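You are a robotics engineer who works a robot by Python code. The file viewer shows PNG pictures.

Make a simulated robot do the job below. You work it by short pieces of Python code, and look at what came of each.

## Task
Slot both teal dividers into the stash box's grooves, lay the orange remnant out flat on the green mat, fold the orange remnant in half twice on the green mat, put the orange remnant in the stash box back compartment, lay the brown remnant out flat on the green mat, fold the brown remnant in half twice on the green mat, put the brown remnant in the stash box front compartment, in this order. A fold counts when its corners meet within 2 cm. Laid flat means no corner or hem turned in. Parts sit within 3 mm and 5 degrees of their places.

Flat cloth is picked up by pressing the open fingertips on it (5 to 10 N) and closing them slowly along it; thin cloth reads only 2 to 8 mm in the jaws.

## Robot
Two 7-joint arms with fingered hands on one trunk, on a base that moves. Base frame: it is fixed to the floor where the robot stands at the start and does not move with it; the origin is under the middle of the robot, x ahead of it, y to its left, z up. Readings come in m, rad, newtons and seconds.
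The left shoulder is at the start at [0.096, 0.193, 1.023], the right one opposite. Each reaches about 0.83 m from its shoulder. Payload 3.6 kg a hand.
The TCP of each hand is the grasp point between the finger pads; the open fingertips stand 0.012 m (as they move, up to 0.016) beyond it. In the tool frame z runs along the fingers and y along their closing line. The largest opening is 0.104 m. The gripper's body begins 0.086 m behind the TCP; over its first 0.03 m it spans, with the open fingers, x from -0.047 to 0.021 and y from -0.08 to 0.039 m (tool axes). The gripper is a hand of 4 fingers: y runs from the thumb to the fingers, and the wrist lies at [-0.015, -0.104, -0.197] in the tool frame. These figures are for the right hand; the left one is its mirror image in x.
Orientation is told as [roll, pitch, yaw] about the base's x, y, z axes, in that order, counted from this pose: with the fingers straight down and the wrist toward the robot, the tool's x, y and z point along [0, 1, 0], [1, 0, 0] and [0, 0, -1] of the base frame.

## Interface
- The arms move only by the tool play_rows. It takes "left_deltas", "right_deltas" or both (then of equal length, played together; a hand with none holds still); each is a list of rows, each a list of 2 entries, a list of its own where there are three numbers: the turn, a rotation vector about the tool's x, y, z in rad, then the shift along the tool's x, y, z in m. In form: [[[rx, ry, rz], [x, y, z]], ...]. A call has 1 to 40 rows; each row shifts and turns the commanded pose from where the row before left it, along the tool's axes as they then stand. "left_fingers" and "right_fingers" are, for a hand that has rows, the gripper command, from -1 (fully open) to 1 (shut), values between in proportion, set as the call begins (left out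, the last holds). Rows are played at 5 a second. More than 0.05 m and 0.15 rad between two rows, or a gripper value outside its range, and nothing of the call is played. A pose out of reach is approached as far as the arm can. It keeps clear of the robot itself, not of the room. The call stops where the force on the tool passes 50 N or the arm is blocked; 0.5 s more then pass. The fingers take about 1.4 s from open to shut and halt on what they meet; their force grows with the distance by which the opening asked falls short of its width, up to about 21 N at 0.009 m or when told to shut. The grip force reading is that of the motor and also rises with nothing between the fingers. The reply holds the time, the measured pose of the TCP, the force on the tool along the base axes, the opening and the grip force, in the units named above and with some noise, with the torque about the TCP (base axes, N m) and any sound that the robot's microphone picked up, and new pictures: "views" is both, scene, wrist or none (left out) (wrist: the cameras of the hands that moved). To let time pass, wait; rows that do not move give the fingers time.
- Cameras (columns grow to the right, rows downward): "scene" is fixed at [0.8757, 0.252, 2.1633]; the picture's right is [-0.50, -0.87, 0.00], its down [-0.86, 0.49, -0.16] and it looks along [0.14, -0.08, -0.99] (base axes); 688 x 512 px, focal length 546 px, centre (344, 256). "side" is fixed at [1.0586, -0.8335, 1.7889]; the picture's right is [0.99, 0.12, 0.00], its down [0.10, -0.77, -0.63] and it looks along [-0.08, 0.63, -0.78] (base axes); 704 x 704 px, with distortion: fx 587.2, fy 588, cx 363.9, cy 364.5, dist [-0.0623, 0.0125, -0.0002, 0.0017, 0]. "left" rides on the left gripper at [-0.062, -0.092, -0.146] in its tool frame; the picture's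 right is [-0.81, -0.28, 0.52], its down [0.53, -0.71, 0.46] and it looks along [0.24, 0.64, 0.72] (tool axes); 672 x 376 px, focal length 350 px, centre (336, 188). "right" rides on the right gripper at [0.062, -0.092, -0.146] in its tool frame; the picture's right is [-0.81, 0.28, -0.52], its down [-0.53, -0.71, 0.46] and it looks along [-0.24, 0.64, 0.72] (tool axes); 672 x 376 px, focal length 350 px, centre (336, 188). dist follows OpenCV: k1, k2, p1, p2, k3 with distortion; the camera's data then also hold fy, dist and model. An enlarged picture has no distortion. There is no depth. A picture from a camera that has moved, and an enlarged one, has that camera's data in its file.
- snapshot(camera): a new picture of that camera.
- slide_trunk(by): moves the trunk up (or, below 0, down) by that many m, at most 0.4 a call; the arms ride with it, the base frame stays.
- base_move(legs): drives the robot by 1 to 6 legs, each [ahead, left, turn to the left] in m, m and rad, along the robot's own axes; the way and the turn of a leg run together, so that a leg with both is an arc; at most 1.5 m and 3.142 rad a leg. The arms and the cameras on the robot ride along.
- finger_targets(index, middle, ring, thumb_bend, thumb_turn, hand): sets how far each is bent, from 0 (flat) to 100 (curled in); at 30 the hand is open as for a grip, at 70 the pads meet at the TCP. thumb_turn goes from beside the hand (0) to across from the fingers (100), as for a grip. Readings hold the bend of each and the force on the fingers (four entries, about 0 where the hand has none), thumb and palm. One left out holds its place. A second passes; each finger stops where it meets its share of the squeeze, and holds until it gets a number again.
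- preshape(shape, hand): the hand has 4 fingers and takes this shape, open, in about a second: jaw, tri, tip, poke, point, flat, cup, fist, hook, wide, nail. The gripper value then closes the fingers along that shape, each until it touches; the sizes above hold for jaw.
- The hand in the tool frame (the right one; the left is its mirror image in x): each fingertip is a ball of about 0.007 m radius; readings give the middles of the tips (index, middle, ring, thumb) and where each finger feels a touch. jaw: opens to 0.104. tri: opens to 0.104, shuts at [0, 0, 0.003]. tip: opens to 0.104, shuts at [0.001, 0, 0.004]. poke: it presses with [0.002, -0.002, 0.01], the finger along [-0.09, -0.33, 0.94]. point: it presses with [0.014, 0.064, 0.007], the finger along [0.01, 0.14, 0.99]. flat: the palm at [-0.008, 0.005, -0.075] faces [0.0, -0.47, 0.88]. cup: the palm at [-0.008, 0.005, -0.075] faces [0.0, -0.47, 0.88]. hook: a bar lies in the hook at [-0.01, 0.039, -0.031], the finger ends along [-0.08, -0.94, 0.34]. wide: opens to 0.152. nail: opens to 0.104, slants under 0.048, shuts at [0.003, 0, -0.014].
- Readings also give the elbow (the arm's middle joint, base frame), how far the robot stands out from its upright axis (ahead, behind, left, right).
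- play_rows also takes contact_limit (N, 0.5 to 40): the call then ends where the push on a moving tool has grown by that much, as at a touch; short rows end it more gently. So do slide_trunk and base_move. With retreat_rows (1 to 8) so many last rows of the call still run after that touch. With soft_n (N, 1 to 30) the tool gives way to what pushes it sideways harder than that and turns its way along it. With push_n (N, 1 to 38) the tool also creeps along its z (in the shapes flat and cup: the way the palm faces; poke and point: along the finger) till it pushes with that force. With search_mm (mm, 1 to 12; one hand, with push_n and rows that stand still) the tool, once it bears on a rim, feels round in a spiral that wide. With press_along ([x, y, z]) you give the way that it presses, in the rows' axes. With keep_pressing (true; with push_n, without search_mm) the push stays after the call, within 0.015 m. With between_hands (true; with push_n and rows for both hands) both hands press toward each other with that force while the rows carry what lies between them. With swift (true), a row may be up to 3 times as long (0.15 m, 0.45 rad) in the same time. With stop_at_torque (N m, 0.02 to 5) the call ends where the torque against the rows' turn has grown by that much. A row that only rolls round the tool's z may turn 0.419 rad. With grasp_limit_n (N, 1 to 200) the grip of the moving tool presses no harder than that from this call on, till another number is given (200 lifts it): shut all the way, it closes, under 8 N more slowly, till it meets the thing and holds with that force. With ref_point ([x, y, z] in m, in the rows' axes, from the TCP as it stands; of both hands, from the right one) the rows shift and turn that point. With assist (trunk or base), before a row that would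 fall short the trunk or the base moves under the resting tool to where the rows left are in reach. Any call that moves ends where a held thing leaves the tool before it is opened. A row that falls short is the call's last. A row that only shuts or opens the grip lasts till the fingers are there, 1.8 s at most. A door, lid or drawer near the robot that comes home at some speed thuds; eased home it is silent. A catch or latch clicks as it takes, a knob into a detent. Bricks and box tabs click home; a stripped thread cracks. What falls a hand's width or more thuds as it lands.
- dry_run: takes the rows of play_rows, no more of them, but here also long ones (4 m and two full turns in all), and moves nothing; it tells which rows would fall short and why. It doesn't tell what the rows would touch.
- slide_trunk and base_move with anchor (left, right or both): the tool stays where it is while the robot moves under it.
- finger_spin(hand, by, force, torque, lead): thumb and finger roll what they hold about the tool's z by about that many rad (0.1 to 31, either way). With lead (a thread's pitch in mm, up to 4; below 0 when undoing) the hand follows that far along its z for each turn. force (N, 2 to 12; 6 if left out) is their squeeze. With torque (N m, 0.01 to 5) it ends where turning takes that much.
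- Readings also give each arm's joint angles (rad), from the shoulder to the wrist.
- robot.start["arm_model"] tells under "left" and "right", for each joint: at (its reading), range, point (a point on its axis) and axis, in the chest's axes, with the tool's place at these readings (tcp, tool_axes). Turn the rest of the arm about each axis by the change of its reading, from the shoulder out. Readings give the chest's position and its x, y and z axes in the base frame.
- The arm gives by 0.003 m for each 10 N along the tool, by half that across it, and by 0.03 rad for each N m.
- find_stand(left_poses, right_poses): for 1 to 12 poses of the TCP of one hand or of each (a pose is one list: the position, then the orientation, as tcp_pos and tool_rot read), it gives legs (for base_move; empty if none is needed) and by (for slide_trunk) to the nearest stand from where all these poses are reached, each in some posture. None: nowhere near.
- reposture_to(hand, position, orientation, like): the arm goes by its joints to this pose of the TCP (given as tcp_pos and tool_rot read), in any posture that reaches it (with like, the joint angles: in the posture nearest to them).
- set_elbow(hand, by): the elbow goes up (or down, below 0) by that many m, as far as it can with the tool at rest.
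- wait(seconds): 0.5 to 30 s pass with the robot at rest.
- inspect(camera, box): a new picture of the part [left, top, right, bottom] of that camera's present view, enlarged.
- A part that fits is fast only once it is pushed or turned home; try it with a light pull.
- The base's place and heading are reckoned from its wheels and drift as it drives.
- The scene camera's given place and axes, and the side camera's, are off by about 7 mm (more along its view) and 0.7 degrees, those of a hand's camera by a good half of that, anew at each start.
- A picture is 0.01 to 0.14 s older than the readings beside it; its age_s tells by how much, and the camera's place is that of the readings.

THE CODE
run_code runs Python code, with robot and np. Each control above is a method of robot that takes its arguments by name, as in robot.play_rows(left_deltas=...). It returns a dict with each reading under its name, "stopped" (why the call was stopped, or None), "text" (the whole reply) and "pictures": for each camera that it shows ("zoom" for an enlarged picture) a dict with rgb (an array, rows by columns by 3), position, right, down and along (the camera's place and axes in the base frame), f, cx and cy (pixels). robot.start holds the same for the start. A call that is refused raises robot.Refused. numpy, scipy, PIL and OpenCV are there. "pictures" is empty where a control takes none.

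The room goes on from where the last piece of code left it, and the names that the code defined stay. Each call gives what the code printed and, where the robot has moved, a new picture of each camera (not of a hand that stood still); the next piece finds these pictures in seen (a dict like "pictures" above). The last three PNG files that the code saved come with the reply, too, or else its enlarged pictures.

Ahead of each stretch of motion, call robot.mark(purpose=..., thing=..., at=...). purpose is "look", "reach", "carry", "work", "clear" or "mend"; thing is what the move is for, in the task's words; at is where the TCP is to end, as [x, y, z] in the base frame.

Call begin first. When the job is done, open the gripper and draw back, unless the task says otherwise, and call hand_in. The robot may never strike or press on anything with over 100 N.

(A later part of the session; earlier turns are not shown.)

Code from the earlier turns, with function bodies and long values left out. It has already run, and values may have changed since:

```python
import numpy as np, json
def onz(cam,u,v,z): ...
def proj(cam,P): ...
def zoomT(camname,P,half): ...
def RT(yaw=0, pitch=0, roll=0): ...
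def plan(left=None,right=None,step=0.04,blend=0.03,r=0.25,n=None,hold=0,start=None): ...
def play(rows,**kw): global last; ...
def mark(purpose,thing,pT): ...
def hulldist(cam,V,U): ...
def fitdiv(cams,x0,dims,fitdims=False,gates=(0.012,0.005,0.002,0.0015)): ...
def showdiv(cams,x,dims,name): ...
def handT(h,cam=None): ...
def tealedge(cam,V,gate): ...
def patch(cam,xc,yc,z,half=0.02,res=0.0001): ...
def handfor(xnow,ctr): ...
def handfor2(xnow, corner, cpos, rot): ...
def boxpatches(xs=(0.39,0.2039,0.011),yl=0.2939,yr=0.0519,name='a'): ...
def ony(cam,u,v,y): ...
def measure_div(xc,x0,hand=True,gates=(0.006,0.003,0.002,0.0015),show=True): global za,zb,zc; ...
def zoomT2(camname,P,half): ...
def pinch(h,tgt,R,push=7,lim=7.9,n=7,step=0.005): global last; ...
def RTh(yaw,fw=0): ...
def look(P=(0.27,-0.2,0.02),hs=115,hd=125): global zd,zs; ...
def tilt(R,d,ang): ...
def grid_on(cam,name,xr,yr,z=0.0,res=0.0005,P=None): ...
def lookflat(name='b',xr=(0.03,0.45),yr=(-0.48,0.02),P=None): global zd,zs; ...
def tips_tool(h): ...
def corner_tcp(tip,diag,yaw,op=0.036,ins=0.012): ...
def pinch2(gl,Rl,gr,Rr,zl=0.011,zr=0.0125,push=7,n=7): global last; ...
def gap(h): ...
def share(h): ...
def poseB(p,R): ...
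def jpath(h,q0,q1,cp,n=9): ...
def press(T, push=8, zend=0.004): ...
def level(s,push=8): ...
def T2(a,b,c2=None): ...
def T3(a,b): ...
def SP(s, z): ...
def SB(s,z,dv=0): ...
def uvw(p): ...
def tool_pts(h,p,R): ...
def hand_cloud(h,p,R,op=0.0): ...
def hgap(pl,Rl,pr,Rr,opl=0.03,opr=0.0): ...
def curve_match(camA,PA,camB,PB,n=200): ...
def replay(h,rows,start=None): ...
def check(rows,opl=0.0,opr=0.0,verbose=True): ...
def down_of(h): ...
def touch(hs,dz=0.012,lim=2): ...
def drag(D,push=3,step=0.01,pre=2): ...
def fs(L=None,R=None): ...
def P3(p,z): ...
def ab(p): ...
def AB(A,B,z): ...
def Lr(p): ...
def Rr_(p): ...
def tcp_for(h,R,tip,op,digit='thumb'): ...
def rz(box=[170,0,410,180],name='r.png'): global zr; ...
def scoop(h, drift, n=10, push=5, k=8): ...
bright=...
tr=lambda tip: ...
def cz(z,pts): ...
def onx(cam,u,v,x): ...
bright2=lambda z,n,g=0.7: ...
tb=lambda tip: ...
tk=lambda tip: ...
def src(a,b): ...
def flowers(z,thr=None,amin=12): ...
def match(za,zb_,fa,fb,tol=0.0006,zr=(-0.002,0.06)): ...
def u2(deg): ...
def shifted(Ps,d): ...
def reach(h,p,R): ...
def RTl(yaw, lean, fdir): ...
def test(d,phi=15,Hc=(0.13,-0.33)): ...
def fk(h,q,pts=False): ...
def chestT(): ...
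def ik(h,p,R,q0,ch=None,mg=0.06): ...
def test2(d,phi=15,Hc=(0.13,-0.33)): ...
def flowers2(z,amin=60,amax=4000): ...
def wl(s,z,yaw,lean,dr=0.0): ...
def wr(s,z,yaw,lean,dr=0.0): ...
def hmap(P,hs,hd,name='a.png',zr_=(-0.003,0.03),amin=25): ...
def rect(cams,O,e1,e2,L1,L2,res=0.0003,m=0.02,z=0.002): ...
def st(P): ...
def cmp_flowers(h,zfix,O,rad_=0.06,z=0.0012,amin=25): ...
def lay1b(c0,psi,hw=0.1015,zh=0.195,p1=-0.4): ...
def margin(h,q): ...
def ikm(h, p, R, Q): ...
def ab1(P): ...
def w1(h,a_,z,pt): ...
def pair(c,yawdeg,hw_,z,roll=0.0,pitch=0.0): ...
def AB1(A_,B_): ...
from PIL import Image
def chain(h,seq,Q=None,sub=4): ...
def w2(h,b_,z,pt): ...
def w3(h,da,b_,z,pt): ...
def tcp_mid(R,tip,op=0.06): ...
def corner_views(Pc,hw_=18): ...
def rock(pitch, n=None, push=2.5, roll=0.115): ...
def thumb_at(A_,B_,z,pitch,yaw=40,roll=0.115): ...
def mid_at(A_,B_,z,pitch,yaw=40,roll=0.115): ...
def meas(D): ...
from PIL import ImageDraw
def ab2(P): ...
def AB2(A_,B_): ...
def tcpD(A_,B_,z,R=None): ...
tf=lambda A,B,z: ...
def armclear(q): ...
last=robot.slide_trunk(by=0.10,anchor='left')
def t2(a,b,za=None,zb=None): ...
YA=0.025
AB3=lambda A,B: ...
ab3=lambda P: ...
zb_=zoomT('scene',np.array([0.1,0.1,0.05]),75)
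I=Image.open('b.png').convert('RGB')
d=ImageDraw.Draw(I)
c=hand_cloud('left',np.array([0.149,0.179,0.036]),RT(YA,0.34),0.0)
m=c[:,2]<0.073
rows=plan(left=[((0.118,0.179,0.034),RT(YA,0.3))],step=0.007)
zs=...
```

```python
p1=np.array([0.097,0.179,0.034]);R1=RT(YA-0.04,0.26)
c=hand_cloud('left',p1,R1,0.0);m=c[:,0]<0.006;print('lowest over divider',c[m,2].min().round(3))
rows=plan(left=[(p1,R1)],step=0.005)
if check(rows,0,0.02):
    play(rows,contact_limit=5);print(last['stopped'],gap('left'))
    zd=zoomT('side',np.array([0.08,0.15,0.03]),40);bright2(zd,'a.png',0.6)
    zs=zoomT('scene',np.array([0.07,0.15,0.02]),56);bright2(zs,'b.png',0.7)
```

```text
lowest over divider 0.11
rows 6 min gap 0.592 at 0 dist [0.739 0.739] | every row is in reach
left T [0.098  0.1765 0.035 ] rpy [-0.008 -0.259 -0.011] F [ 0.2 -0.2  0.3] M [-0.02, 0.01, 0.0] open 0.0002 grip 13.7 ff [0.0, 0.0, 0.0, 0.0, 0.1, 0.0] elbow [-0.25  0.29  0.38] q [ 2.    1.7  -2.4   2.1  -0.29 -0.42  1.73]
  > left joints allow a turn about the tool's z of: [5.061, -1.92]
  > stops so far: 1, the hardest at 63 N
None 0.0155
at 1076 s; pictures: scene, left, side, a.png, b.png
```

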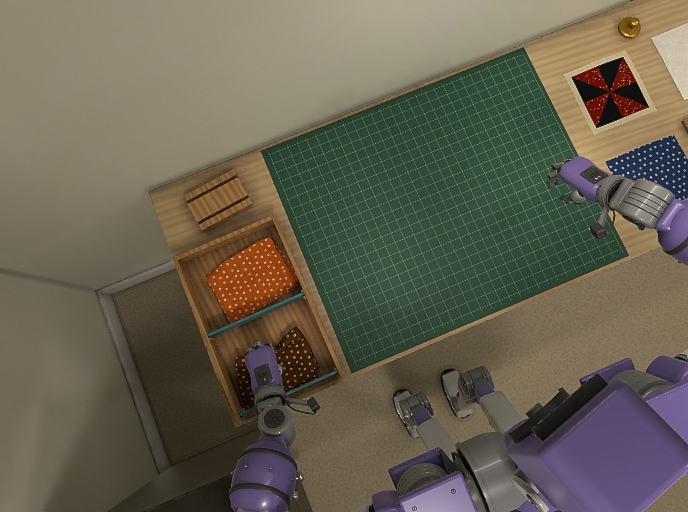

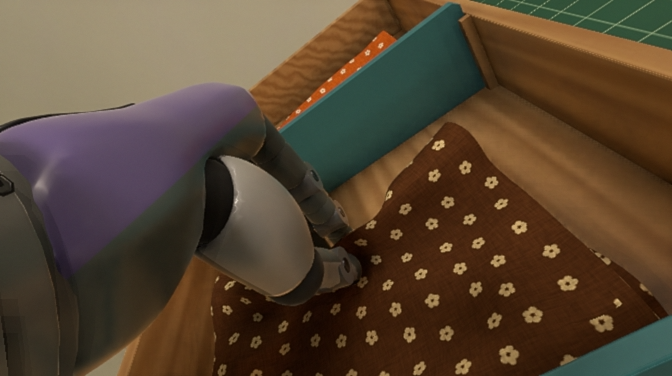

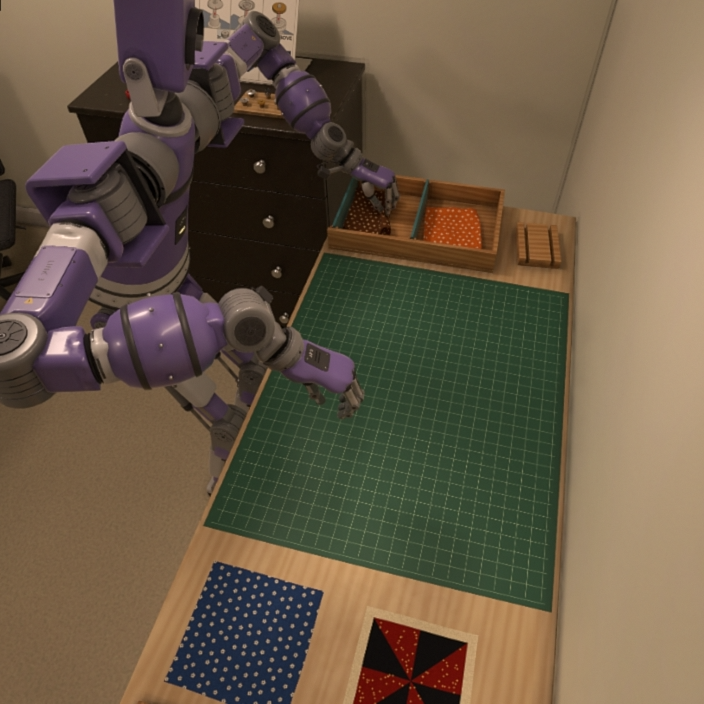

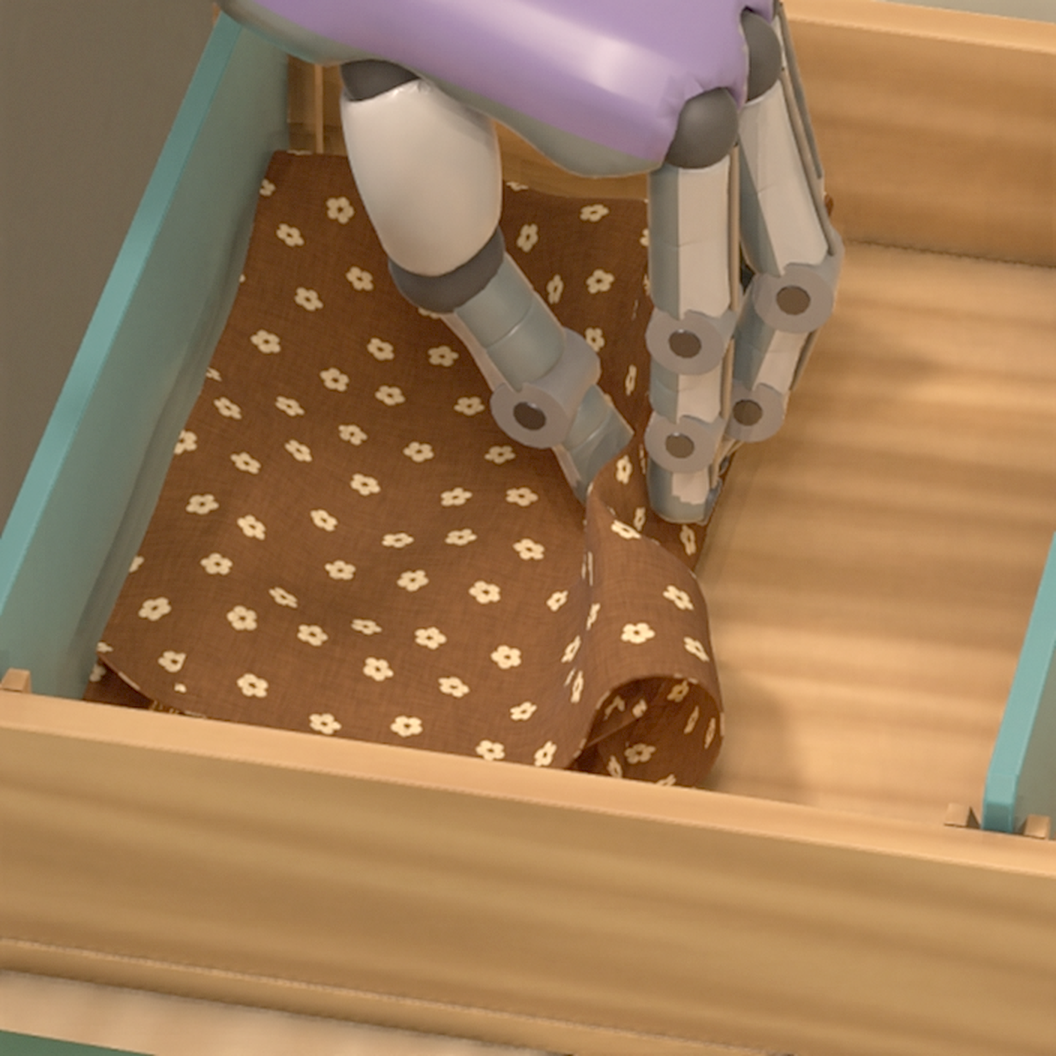

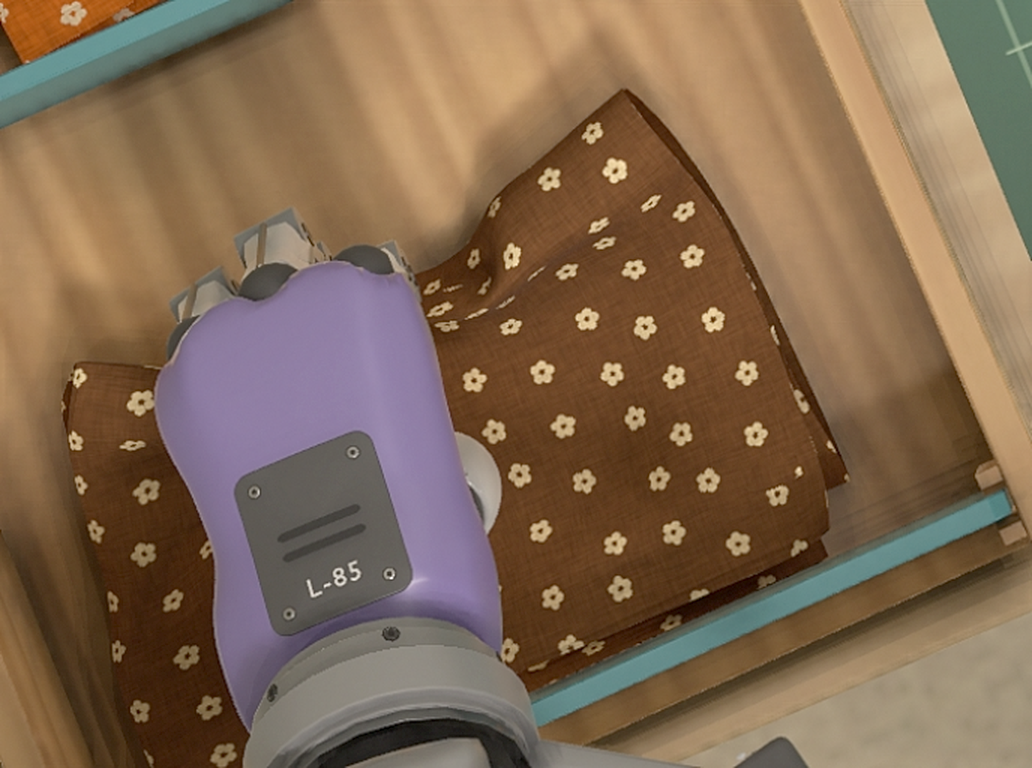

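```python
WN=[((0.078,0.177,0.068),RT(YA-0.04,0.12)),((0.052,0.177,0.092),RT(YA-0.04,0.0)),((0.034,0.177,0.097),RT(YA-0.04,-0.05))]
for p_,R_ in WN:
    c=hand_cloud('left',np.array(p_),R_,0.0);m=c[:,0]<0.008;print('lowest over divider',c[m,2].min().round(3))
rows=plan(left=WN,step=0.012,blend=0.006)
mark('mend','brown remnant',WN[-1][0])
if check(rows,0,0.02):
    play(rows);print(last['stopped'],gap('left'))
    zd=zoomT('side',np.array([0.06,0.14,0.04]),40);bright2(zd,'a.png',0.6)
    zs=zoomT('scene',np.array([0.05,0.15,0.03]),56);bright2(zs,'b.png',0.7)
    zl=handT('left');bright(zl,'l.png',0.6)
```

```text
lowest over divider 0.129
lowest over divider 0.137
lowest over divider 0.144
rows 11 min gap 0.577 at 7 dist [0.732 0.736] | every row is in reach
left T [0.0336 0.1781 0.0966] rpy [ 0.004  0.046 -0.013] F [ 0.4  0.2 -0.5] M [-0.01, 0.0, -0.03] open 0.0002 grip 14.0 ff [0.0, 0.0, 0.0, 0.1, 0.0, 0.0] elbow [-0.3   0.28  0.44] q [ 1.52  1.9  -1.66  2.31  0.86 -0.6   0.76]
  > left joints allow a turn about the tool's z of: [0.175, -2.094]
  > stops so far: 1, the hardest at 63 N
None 0.0156
at 1079 s; pictures: scene, left, side, a.png, b.png, l.png
```

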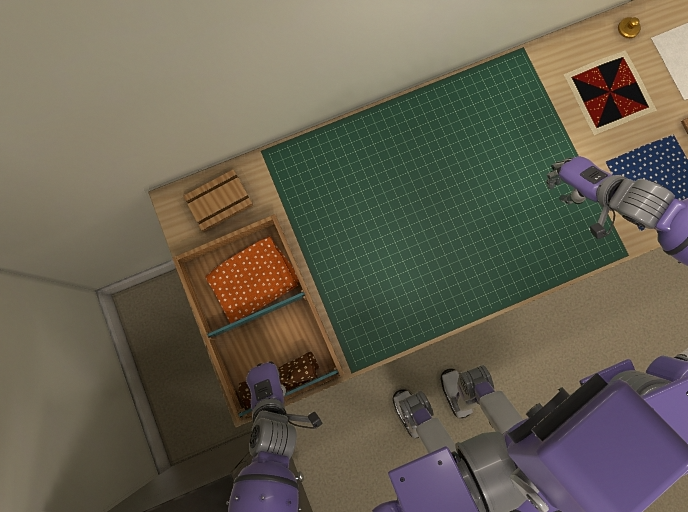

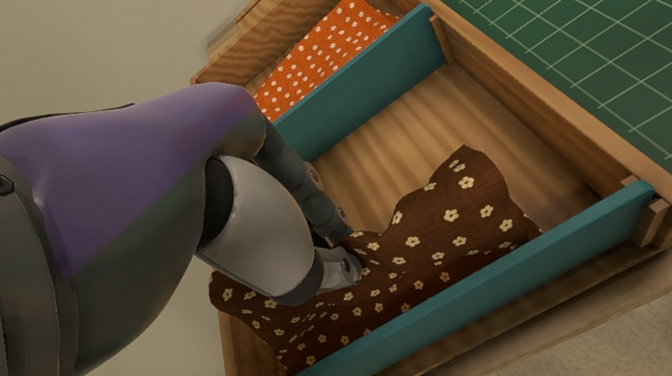

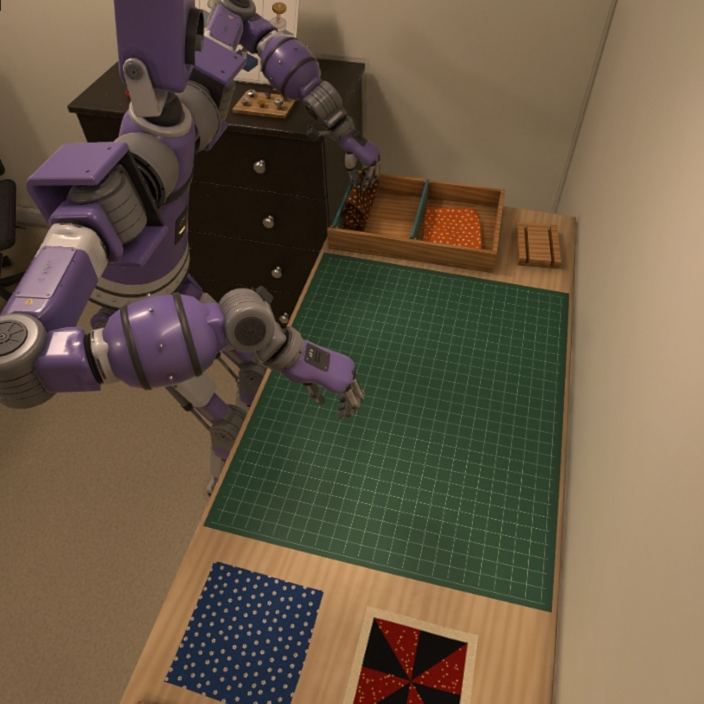

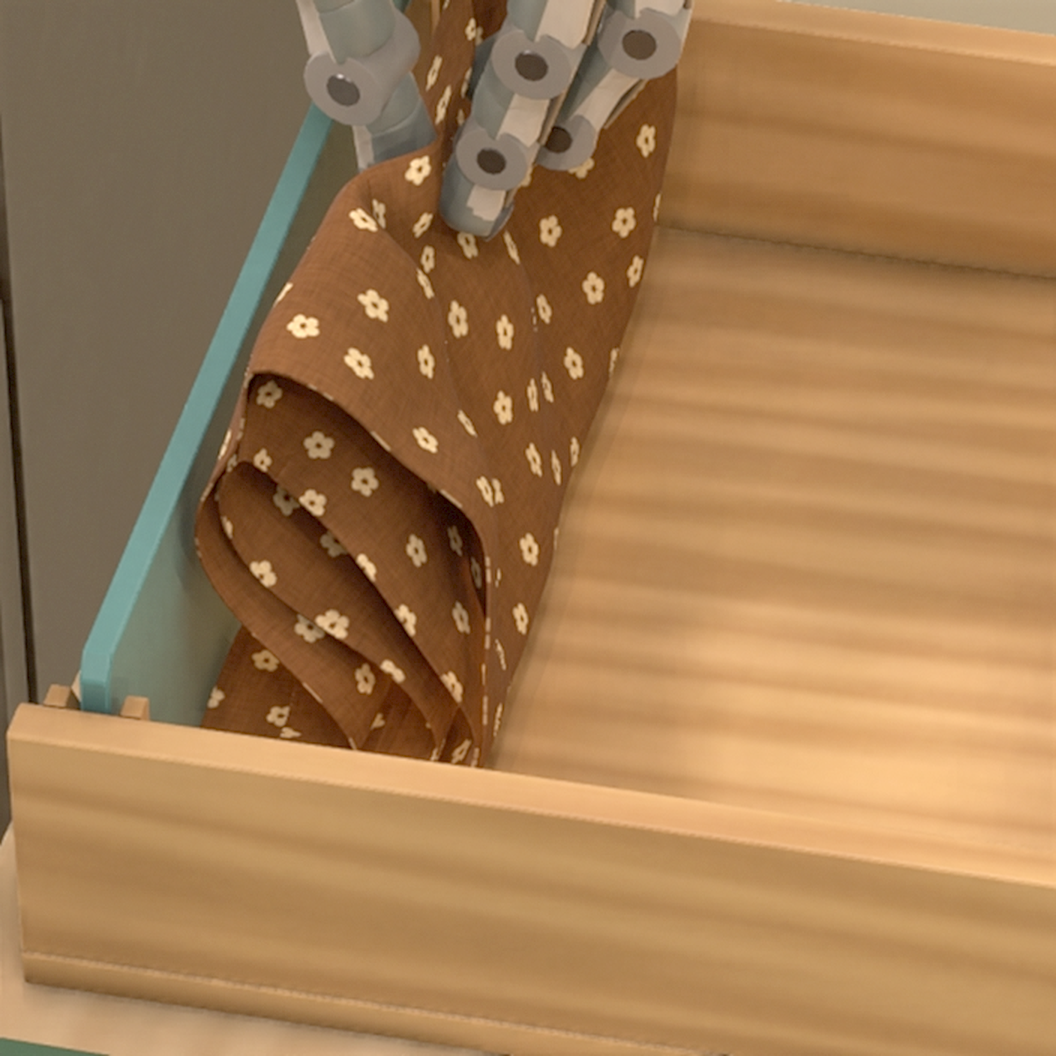

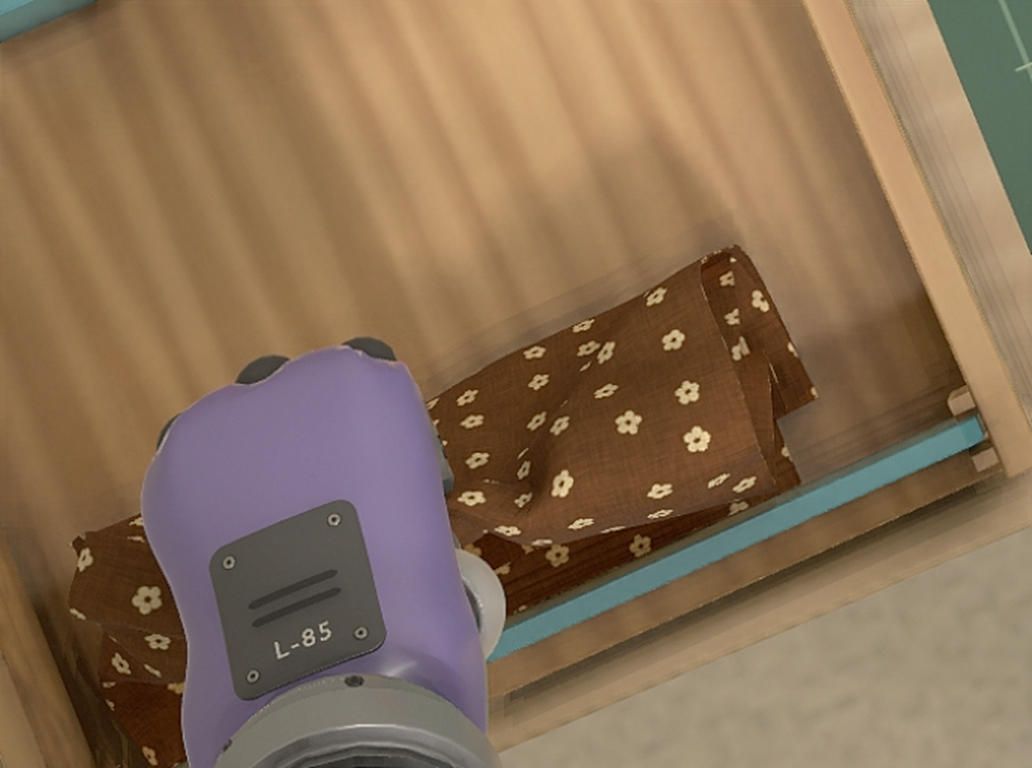

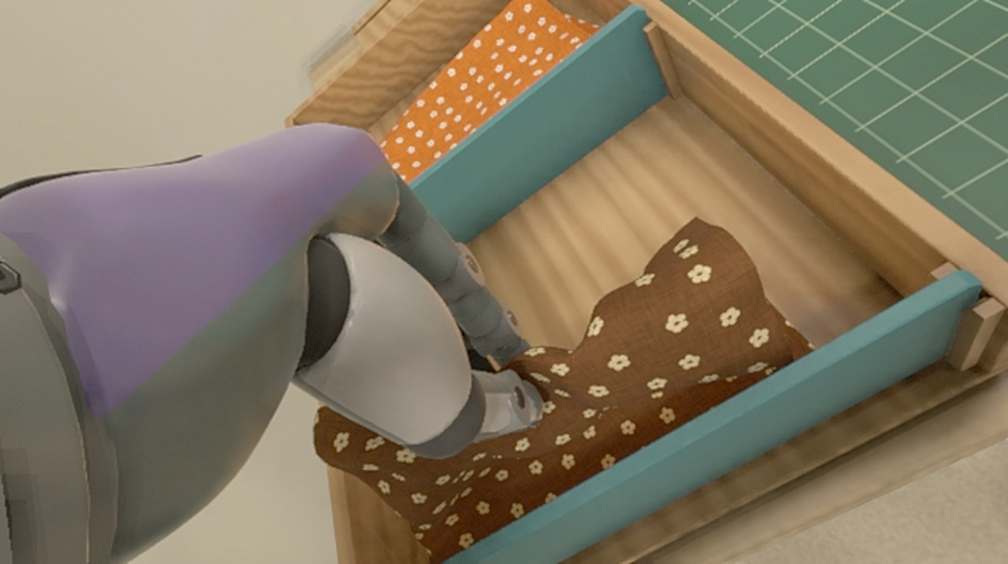

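```python
WN=[((0.05,0.177,0.122),RT(YA-0.02,-0.03)),((0.076,0.177,0.131),RT(YA,0.0))]
rows=plan(left=WN,step=0.012,blend=0.008)
mark('carry','brown remnant',(0.148,0.177,0.035))
if check(rows,0,0.02):
    play(rows);print(last['stopped'],gap('left'))
    zd=zoomT('side',np.array([0.07,0.14,0.05]),40);bright2(zd,'a.png',0.6)
    zs=zoomT('scene',np.array([0.06,0.15,0.03]),56);bright2(zs,'b.png',0.7)
    zl=handT('left');bright(zl,'l.png',0.6)
```

```text
rows 6 min gap 0.565 at 5 dist [0.724 0.734] | every row is in reach
left T [0.0766 0.178  0.1307] rpy [-0.004  0.004  0.025] F [ 0.3 -0.7 -1.4] M [0.07, -0.02, 0.03] open 0.0002 grip 13.9 ff [0.0, 0.0, 0.0, 0.1, 0.1, 0.0] elbow [-0.28  0.29  0.43] q [ 1.55  1.84 -1.53  2.28  0.96 -0.7   0.76]
  > left joints allow a turn about the tool's z of: [0.175, -2.094]
  > stops so far: 1, the hardest at 63 N
None 0.0156
at 1080 s; pictures: scene, left, side, a.png, b.png, l.png
```

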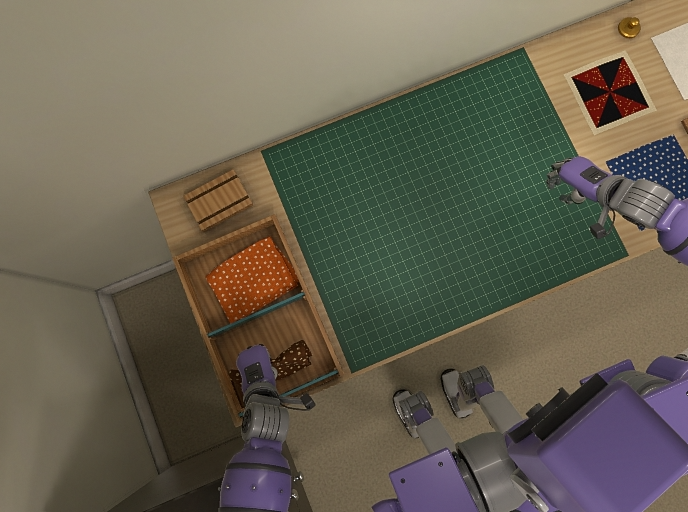

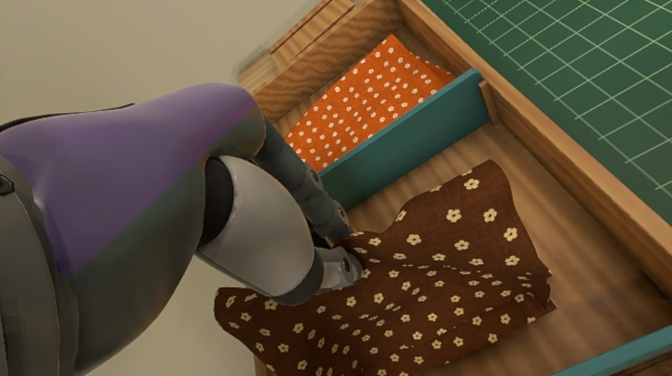

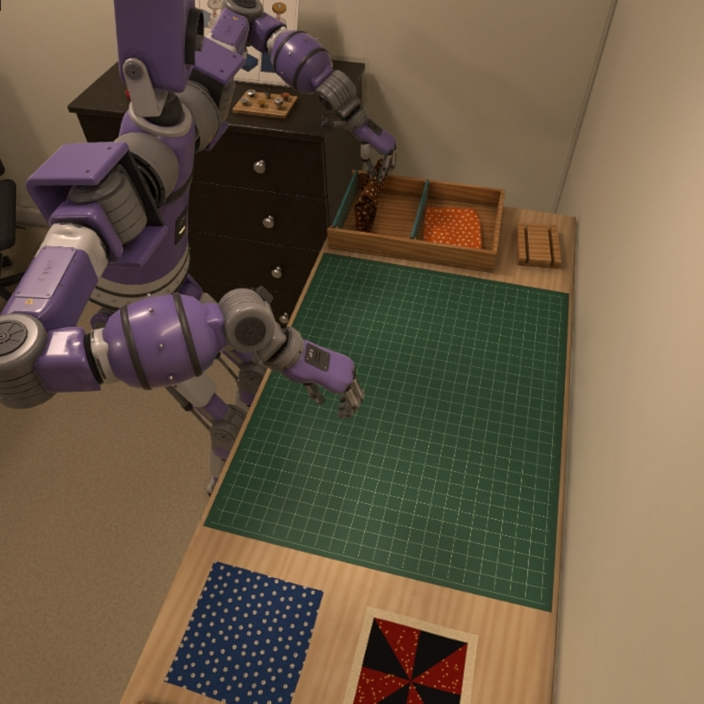

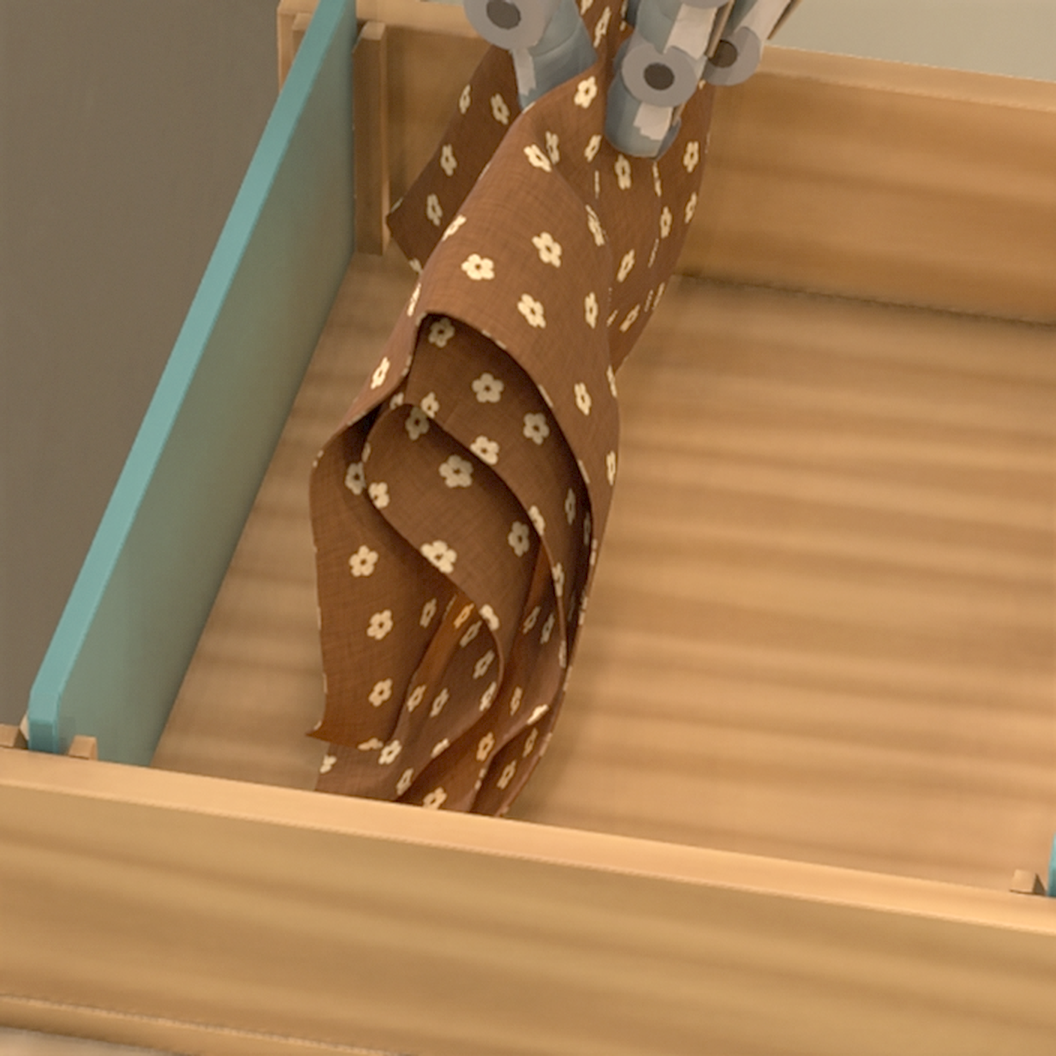

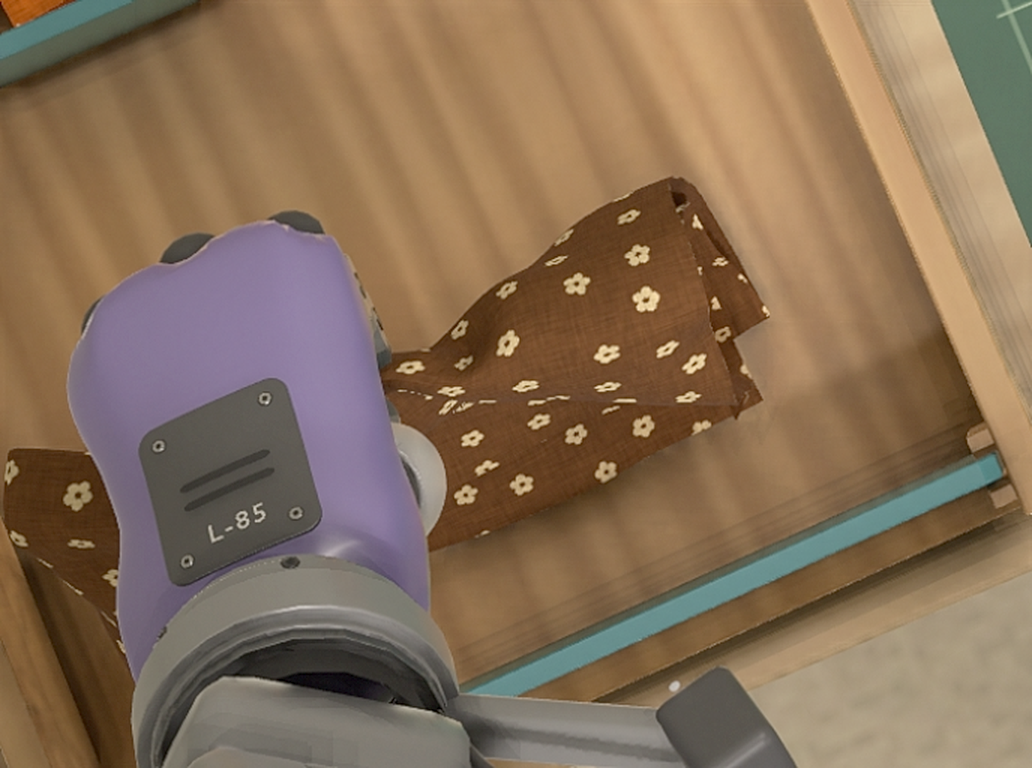

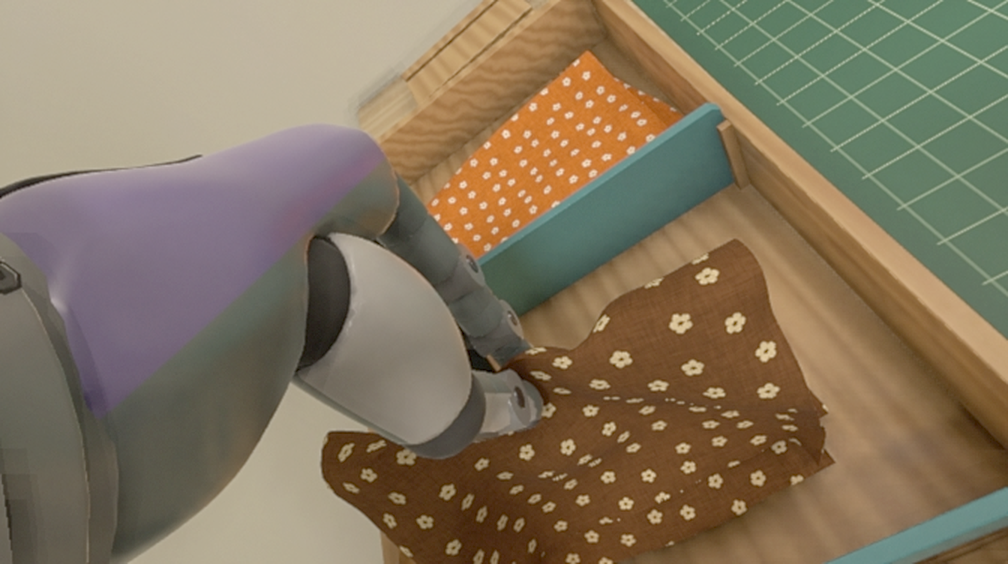

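```python
print('Rc',onz(zs,770/1.5,317/1.5,0.009).round(3),'W',onz(zs,762/1.5,400/1.5,0.009).round(3))
YQ=YA-0.13
WN=[((0.072,0.176,0.158),RT(YA,-0.02)),((0.04,0.176,0.158),RT(YQ+0.06,-0.06)),((0.011,0.176,0.157),RT(YQ,-0.1))]
rows=plan(left=WN,step=0.016,blend=0.006)
mark('mend','brown remnant',WN[-1][0])
if check(rows,0,0.02):
    play(rows);print(last['stopped'],gap('left'))
    zd=zoomT('side',np.array([0.04,0.14,0.07]),40);bright2(zd,'a.png',0.6)
    zs=zoomT('scene',np.array([0.03,0.14,0.05]),50);bright2(zs,'b.png',0.7)
```

```text
Rc [0.053 0.087 0.009] W [0.034 0.097 0.009]
rows 7 min gap 0.564 at 1 dist [0.722 0.732] | every row is in reach
left T [0.0094 0.1756 0.1567] rpy [ 0.001  0.101 -0.102] F [ 0.8 -0.2 -0.4] M [0.0, -0.01, -0.02] open 0.0002 grip 14.2 ff [0.0, 0.0, 0.0, 0.1, 0.1, 0.1] elbow [-0.34  0.27  0.46] q [ 1.49  2.04 -1.43  2.39  1.29 -0.7   0.39]
  > left joints allow a turn about the tool's z of: [3.491, -0.349]
  > stops so far: 1, the hardest at 63 N
None 0.0156
at 1083 s; pictures: scene, left, side, a.png, b.png
```

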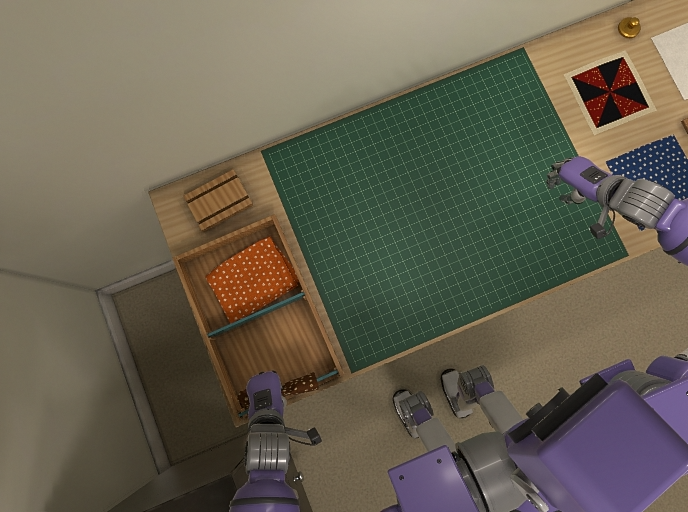

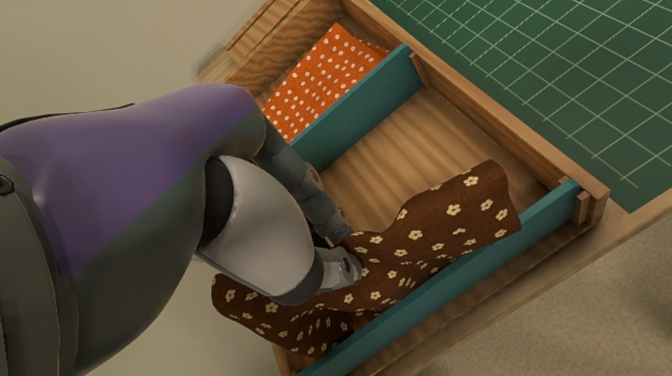

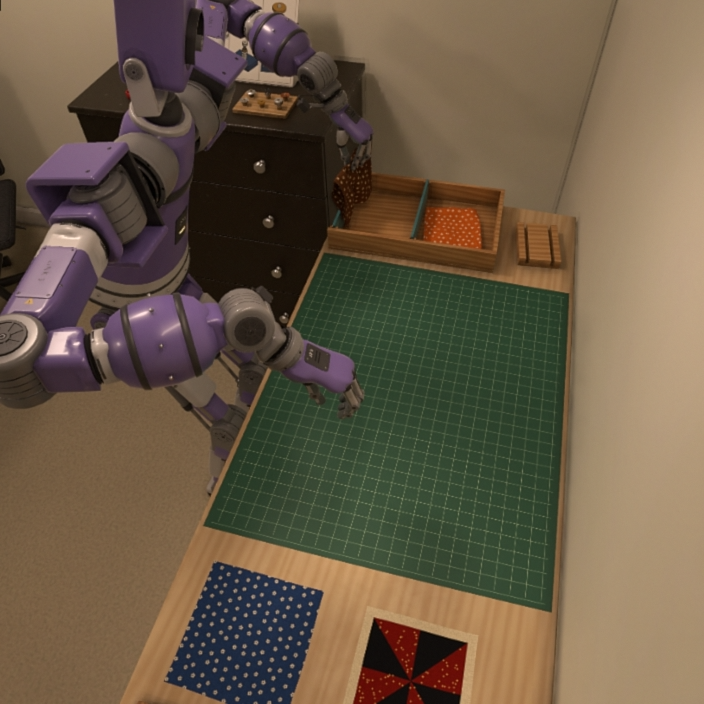

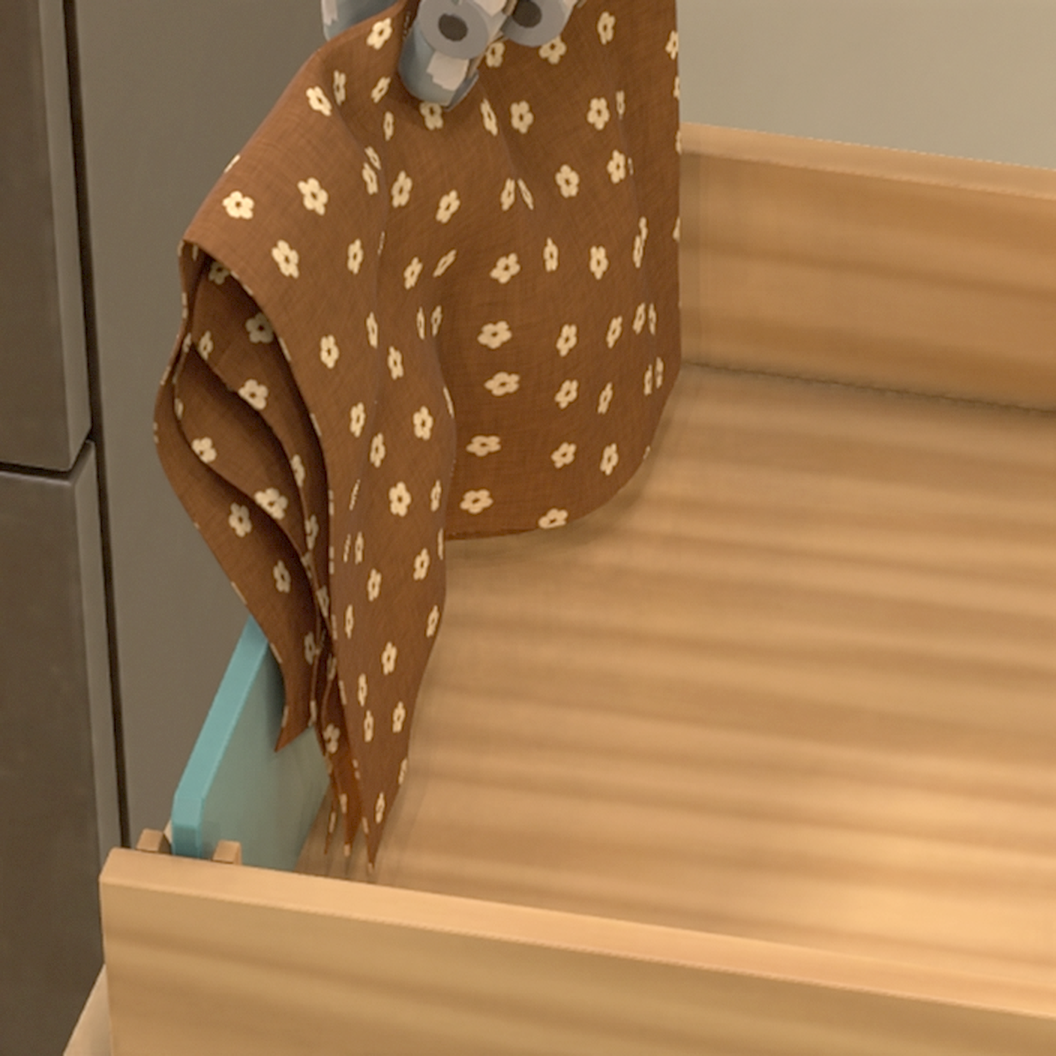

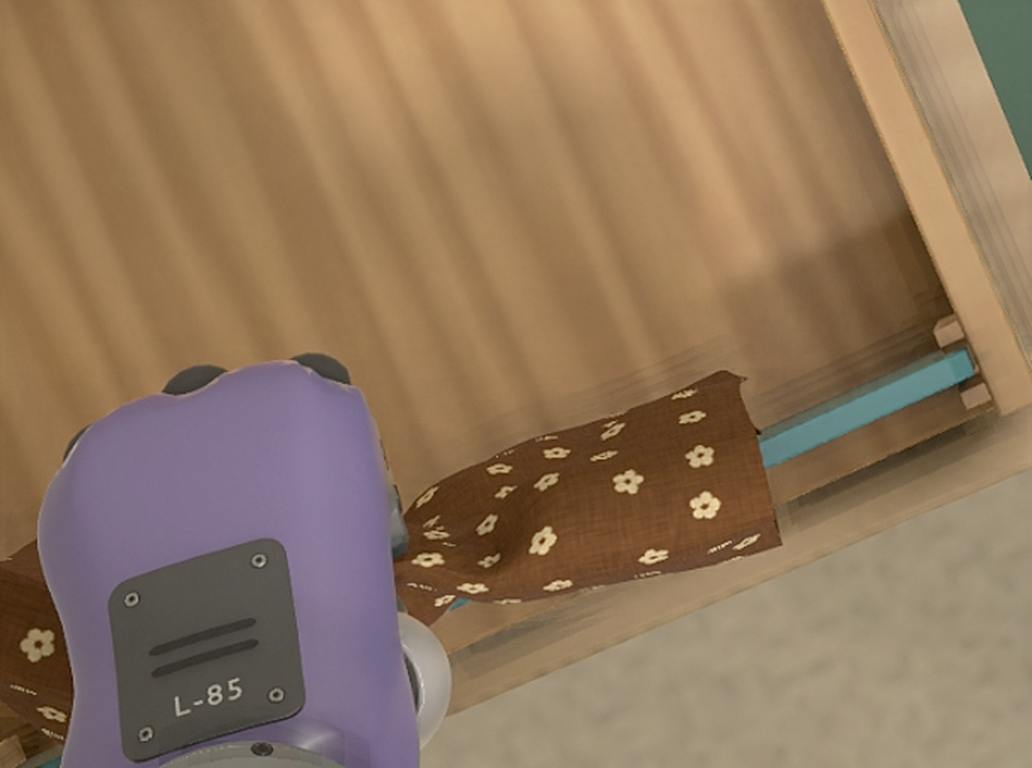

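```python
print([onz(zd,u/1.5,v/1.5,0.02).round(3) for u,v in ((370,873),(348,857),(326,853))])
WN=[((0.011,0.176,0.149),RT(YQ,-0.1)),((0.028,0.176,0.138),RT(YQ+0.02,-0.07)),((0.042,0.176,0.119),RT(YQ+0.05,-0.02)),((0.064,0.176,0.097),RT(YQ+0.08,0.04))]
rows=plan(left=WN,step=0.011,blend=0.003)
mark('carry','brown remnant',(0.11,0.177,0.035))
if check(rows,0,0.02):
    play(rows);print(last['stopped'],gap('left'))
    zd=zoomT('side',np.array([0.05,0.14,0.05]),40);bright2(zd,'a.png',0.6)
    zs=zoomT('scene',np.array([0.04,0.14,0.04]),50);bright2(zs,'b.png',0.7)
    zl=handT('left');bright(zl,'l.png',0.6)
```

```text
[array([0.018, 0.096, 0.02 ]), array([0.013, 0.099, 0.02 ]), array([0.008, 0.1  , 0.02 ])]
rows 10 min gap 0.576 at 7 dist [0.729 0.733] | every row is in reach
left T [0.0632 0.1768 0.0959] rpy [-0.002 -0.037 -0.027] F [ 0.6 -0.2  0.5] M [-0.01, 0.03, 0.0] open 0.0002 grip 14.3 ff [0.0, 0.1, 0.0, 0.0, 0.0, 0.0] elbow [-0.29  0.29  0.43] q [ 1.54  1.84 -1.68  2.26  0.74 -0.54  0.85]
  > left joints allow a turn about the tool's z of: [0.175, -2.269]
  > stops so far: 1, the hardest at 63 N
None 0.0156
at 1085 s; pictures: scene, left, side, a.png, b.png, l.png
```

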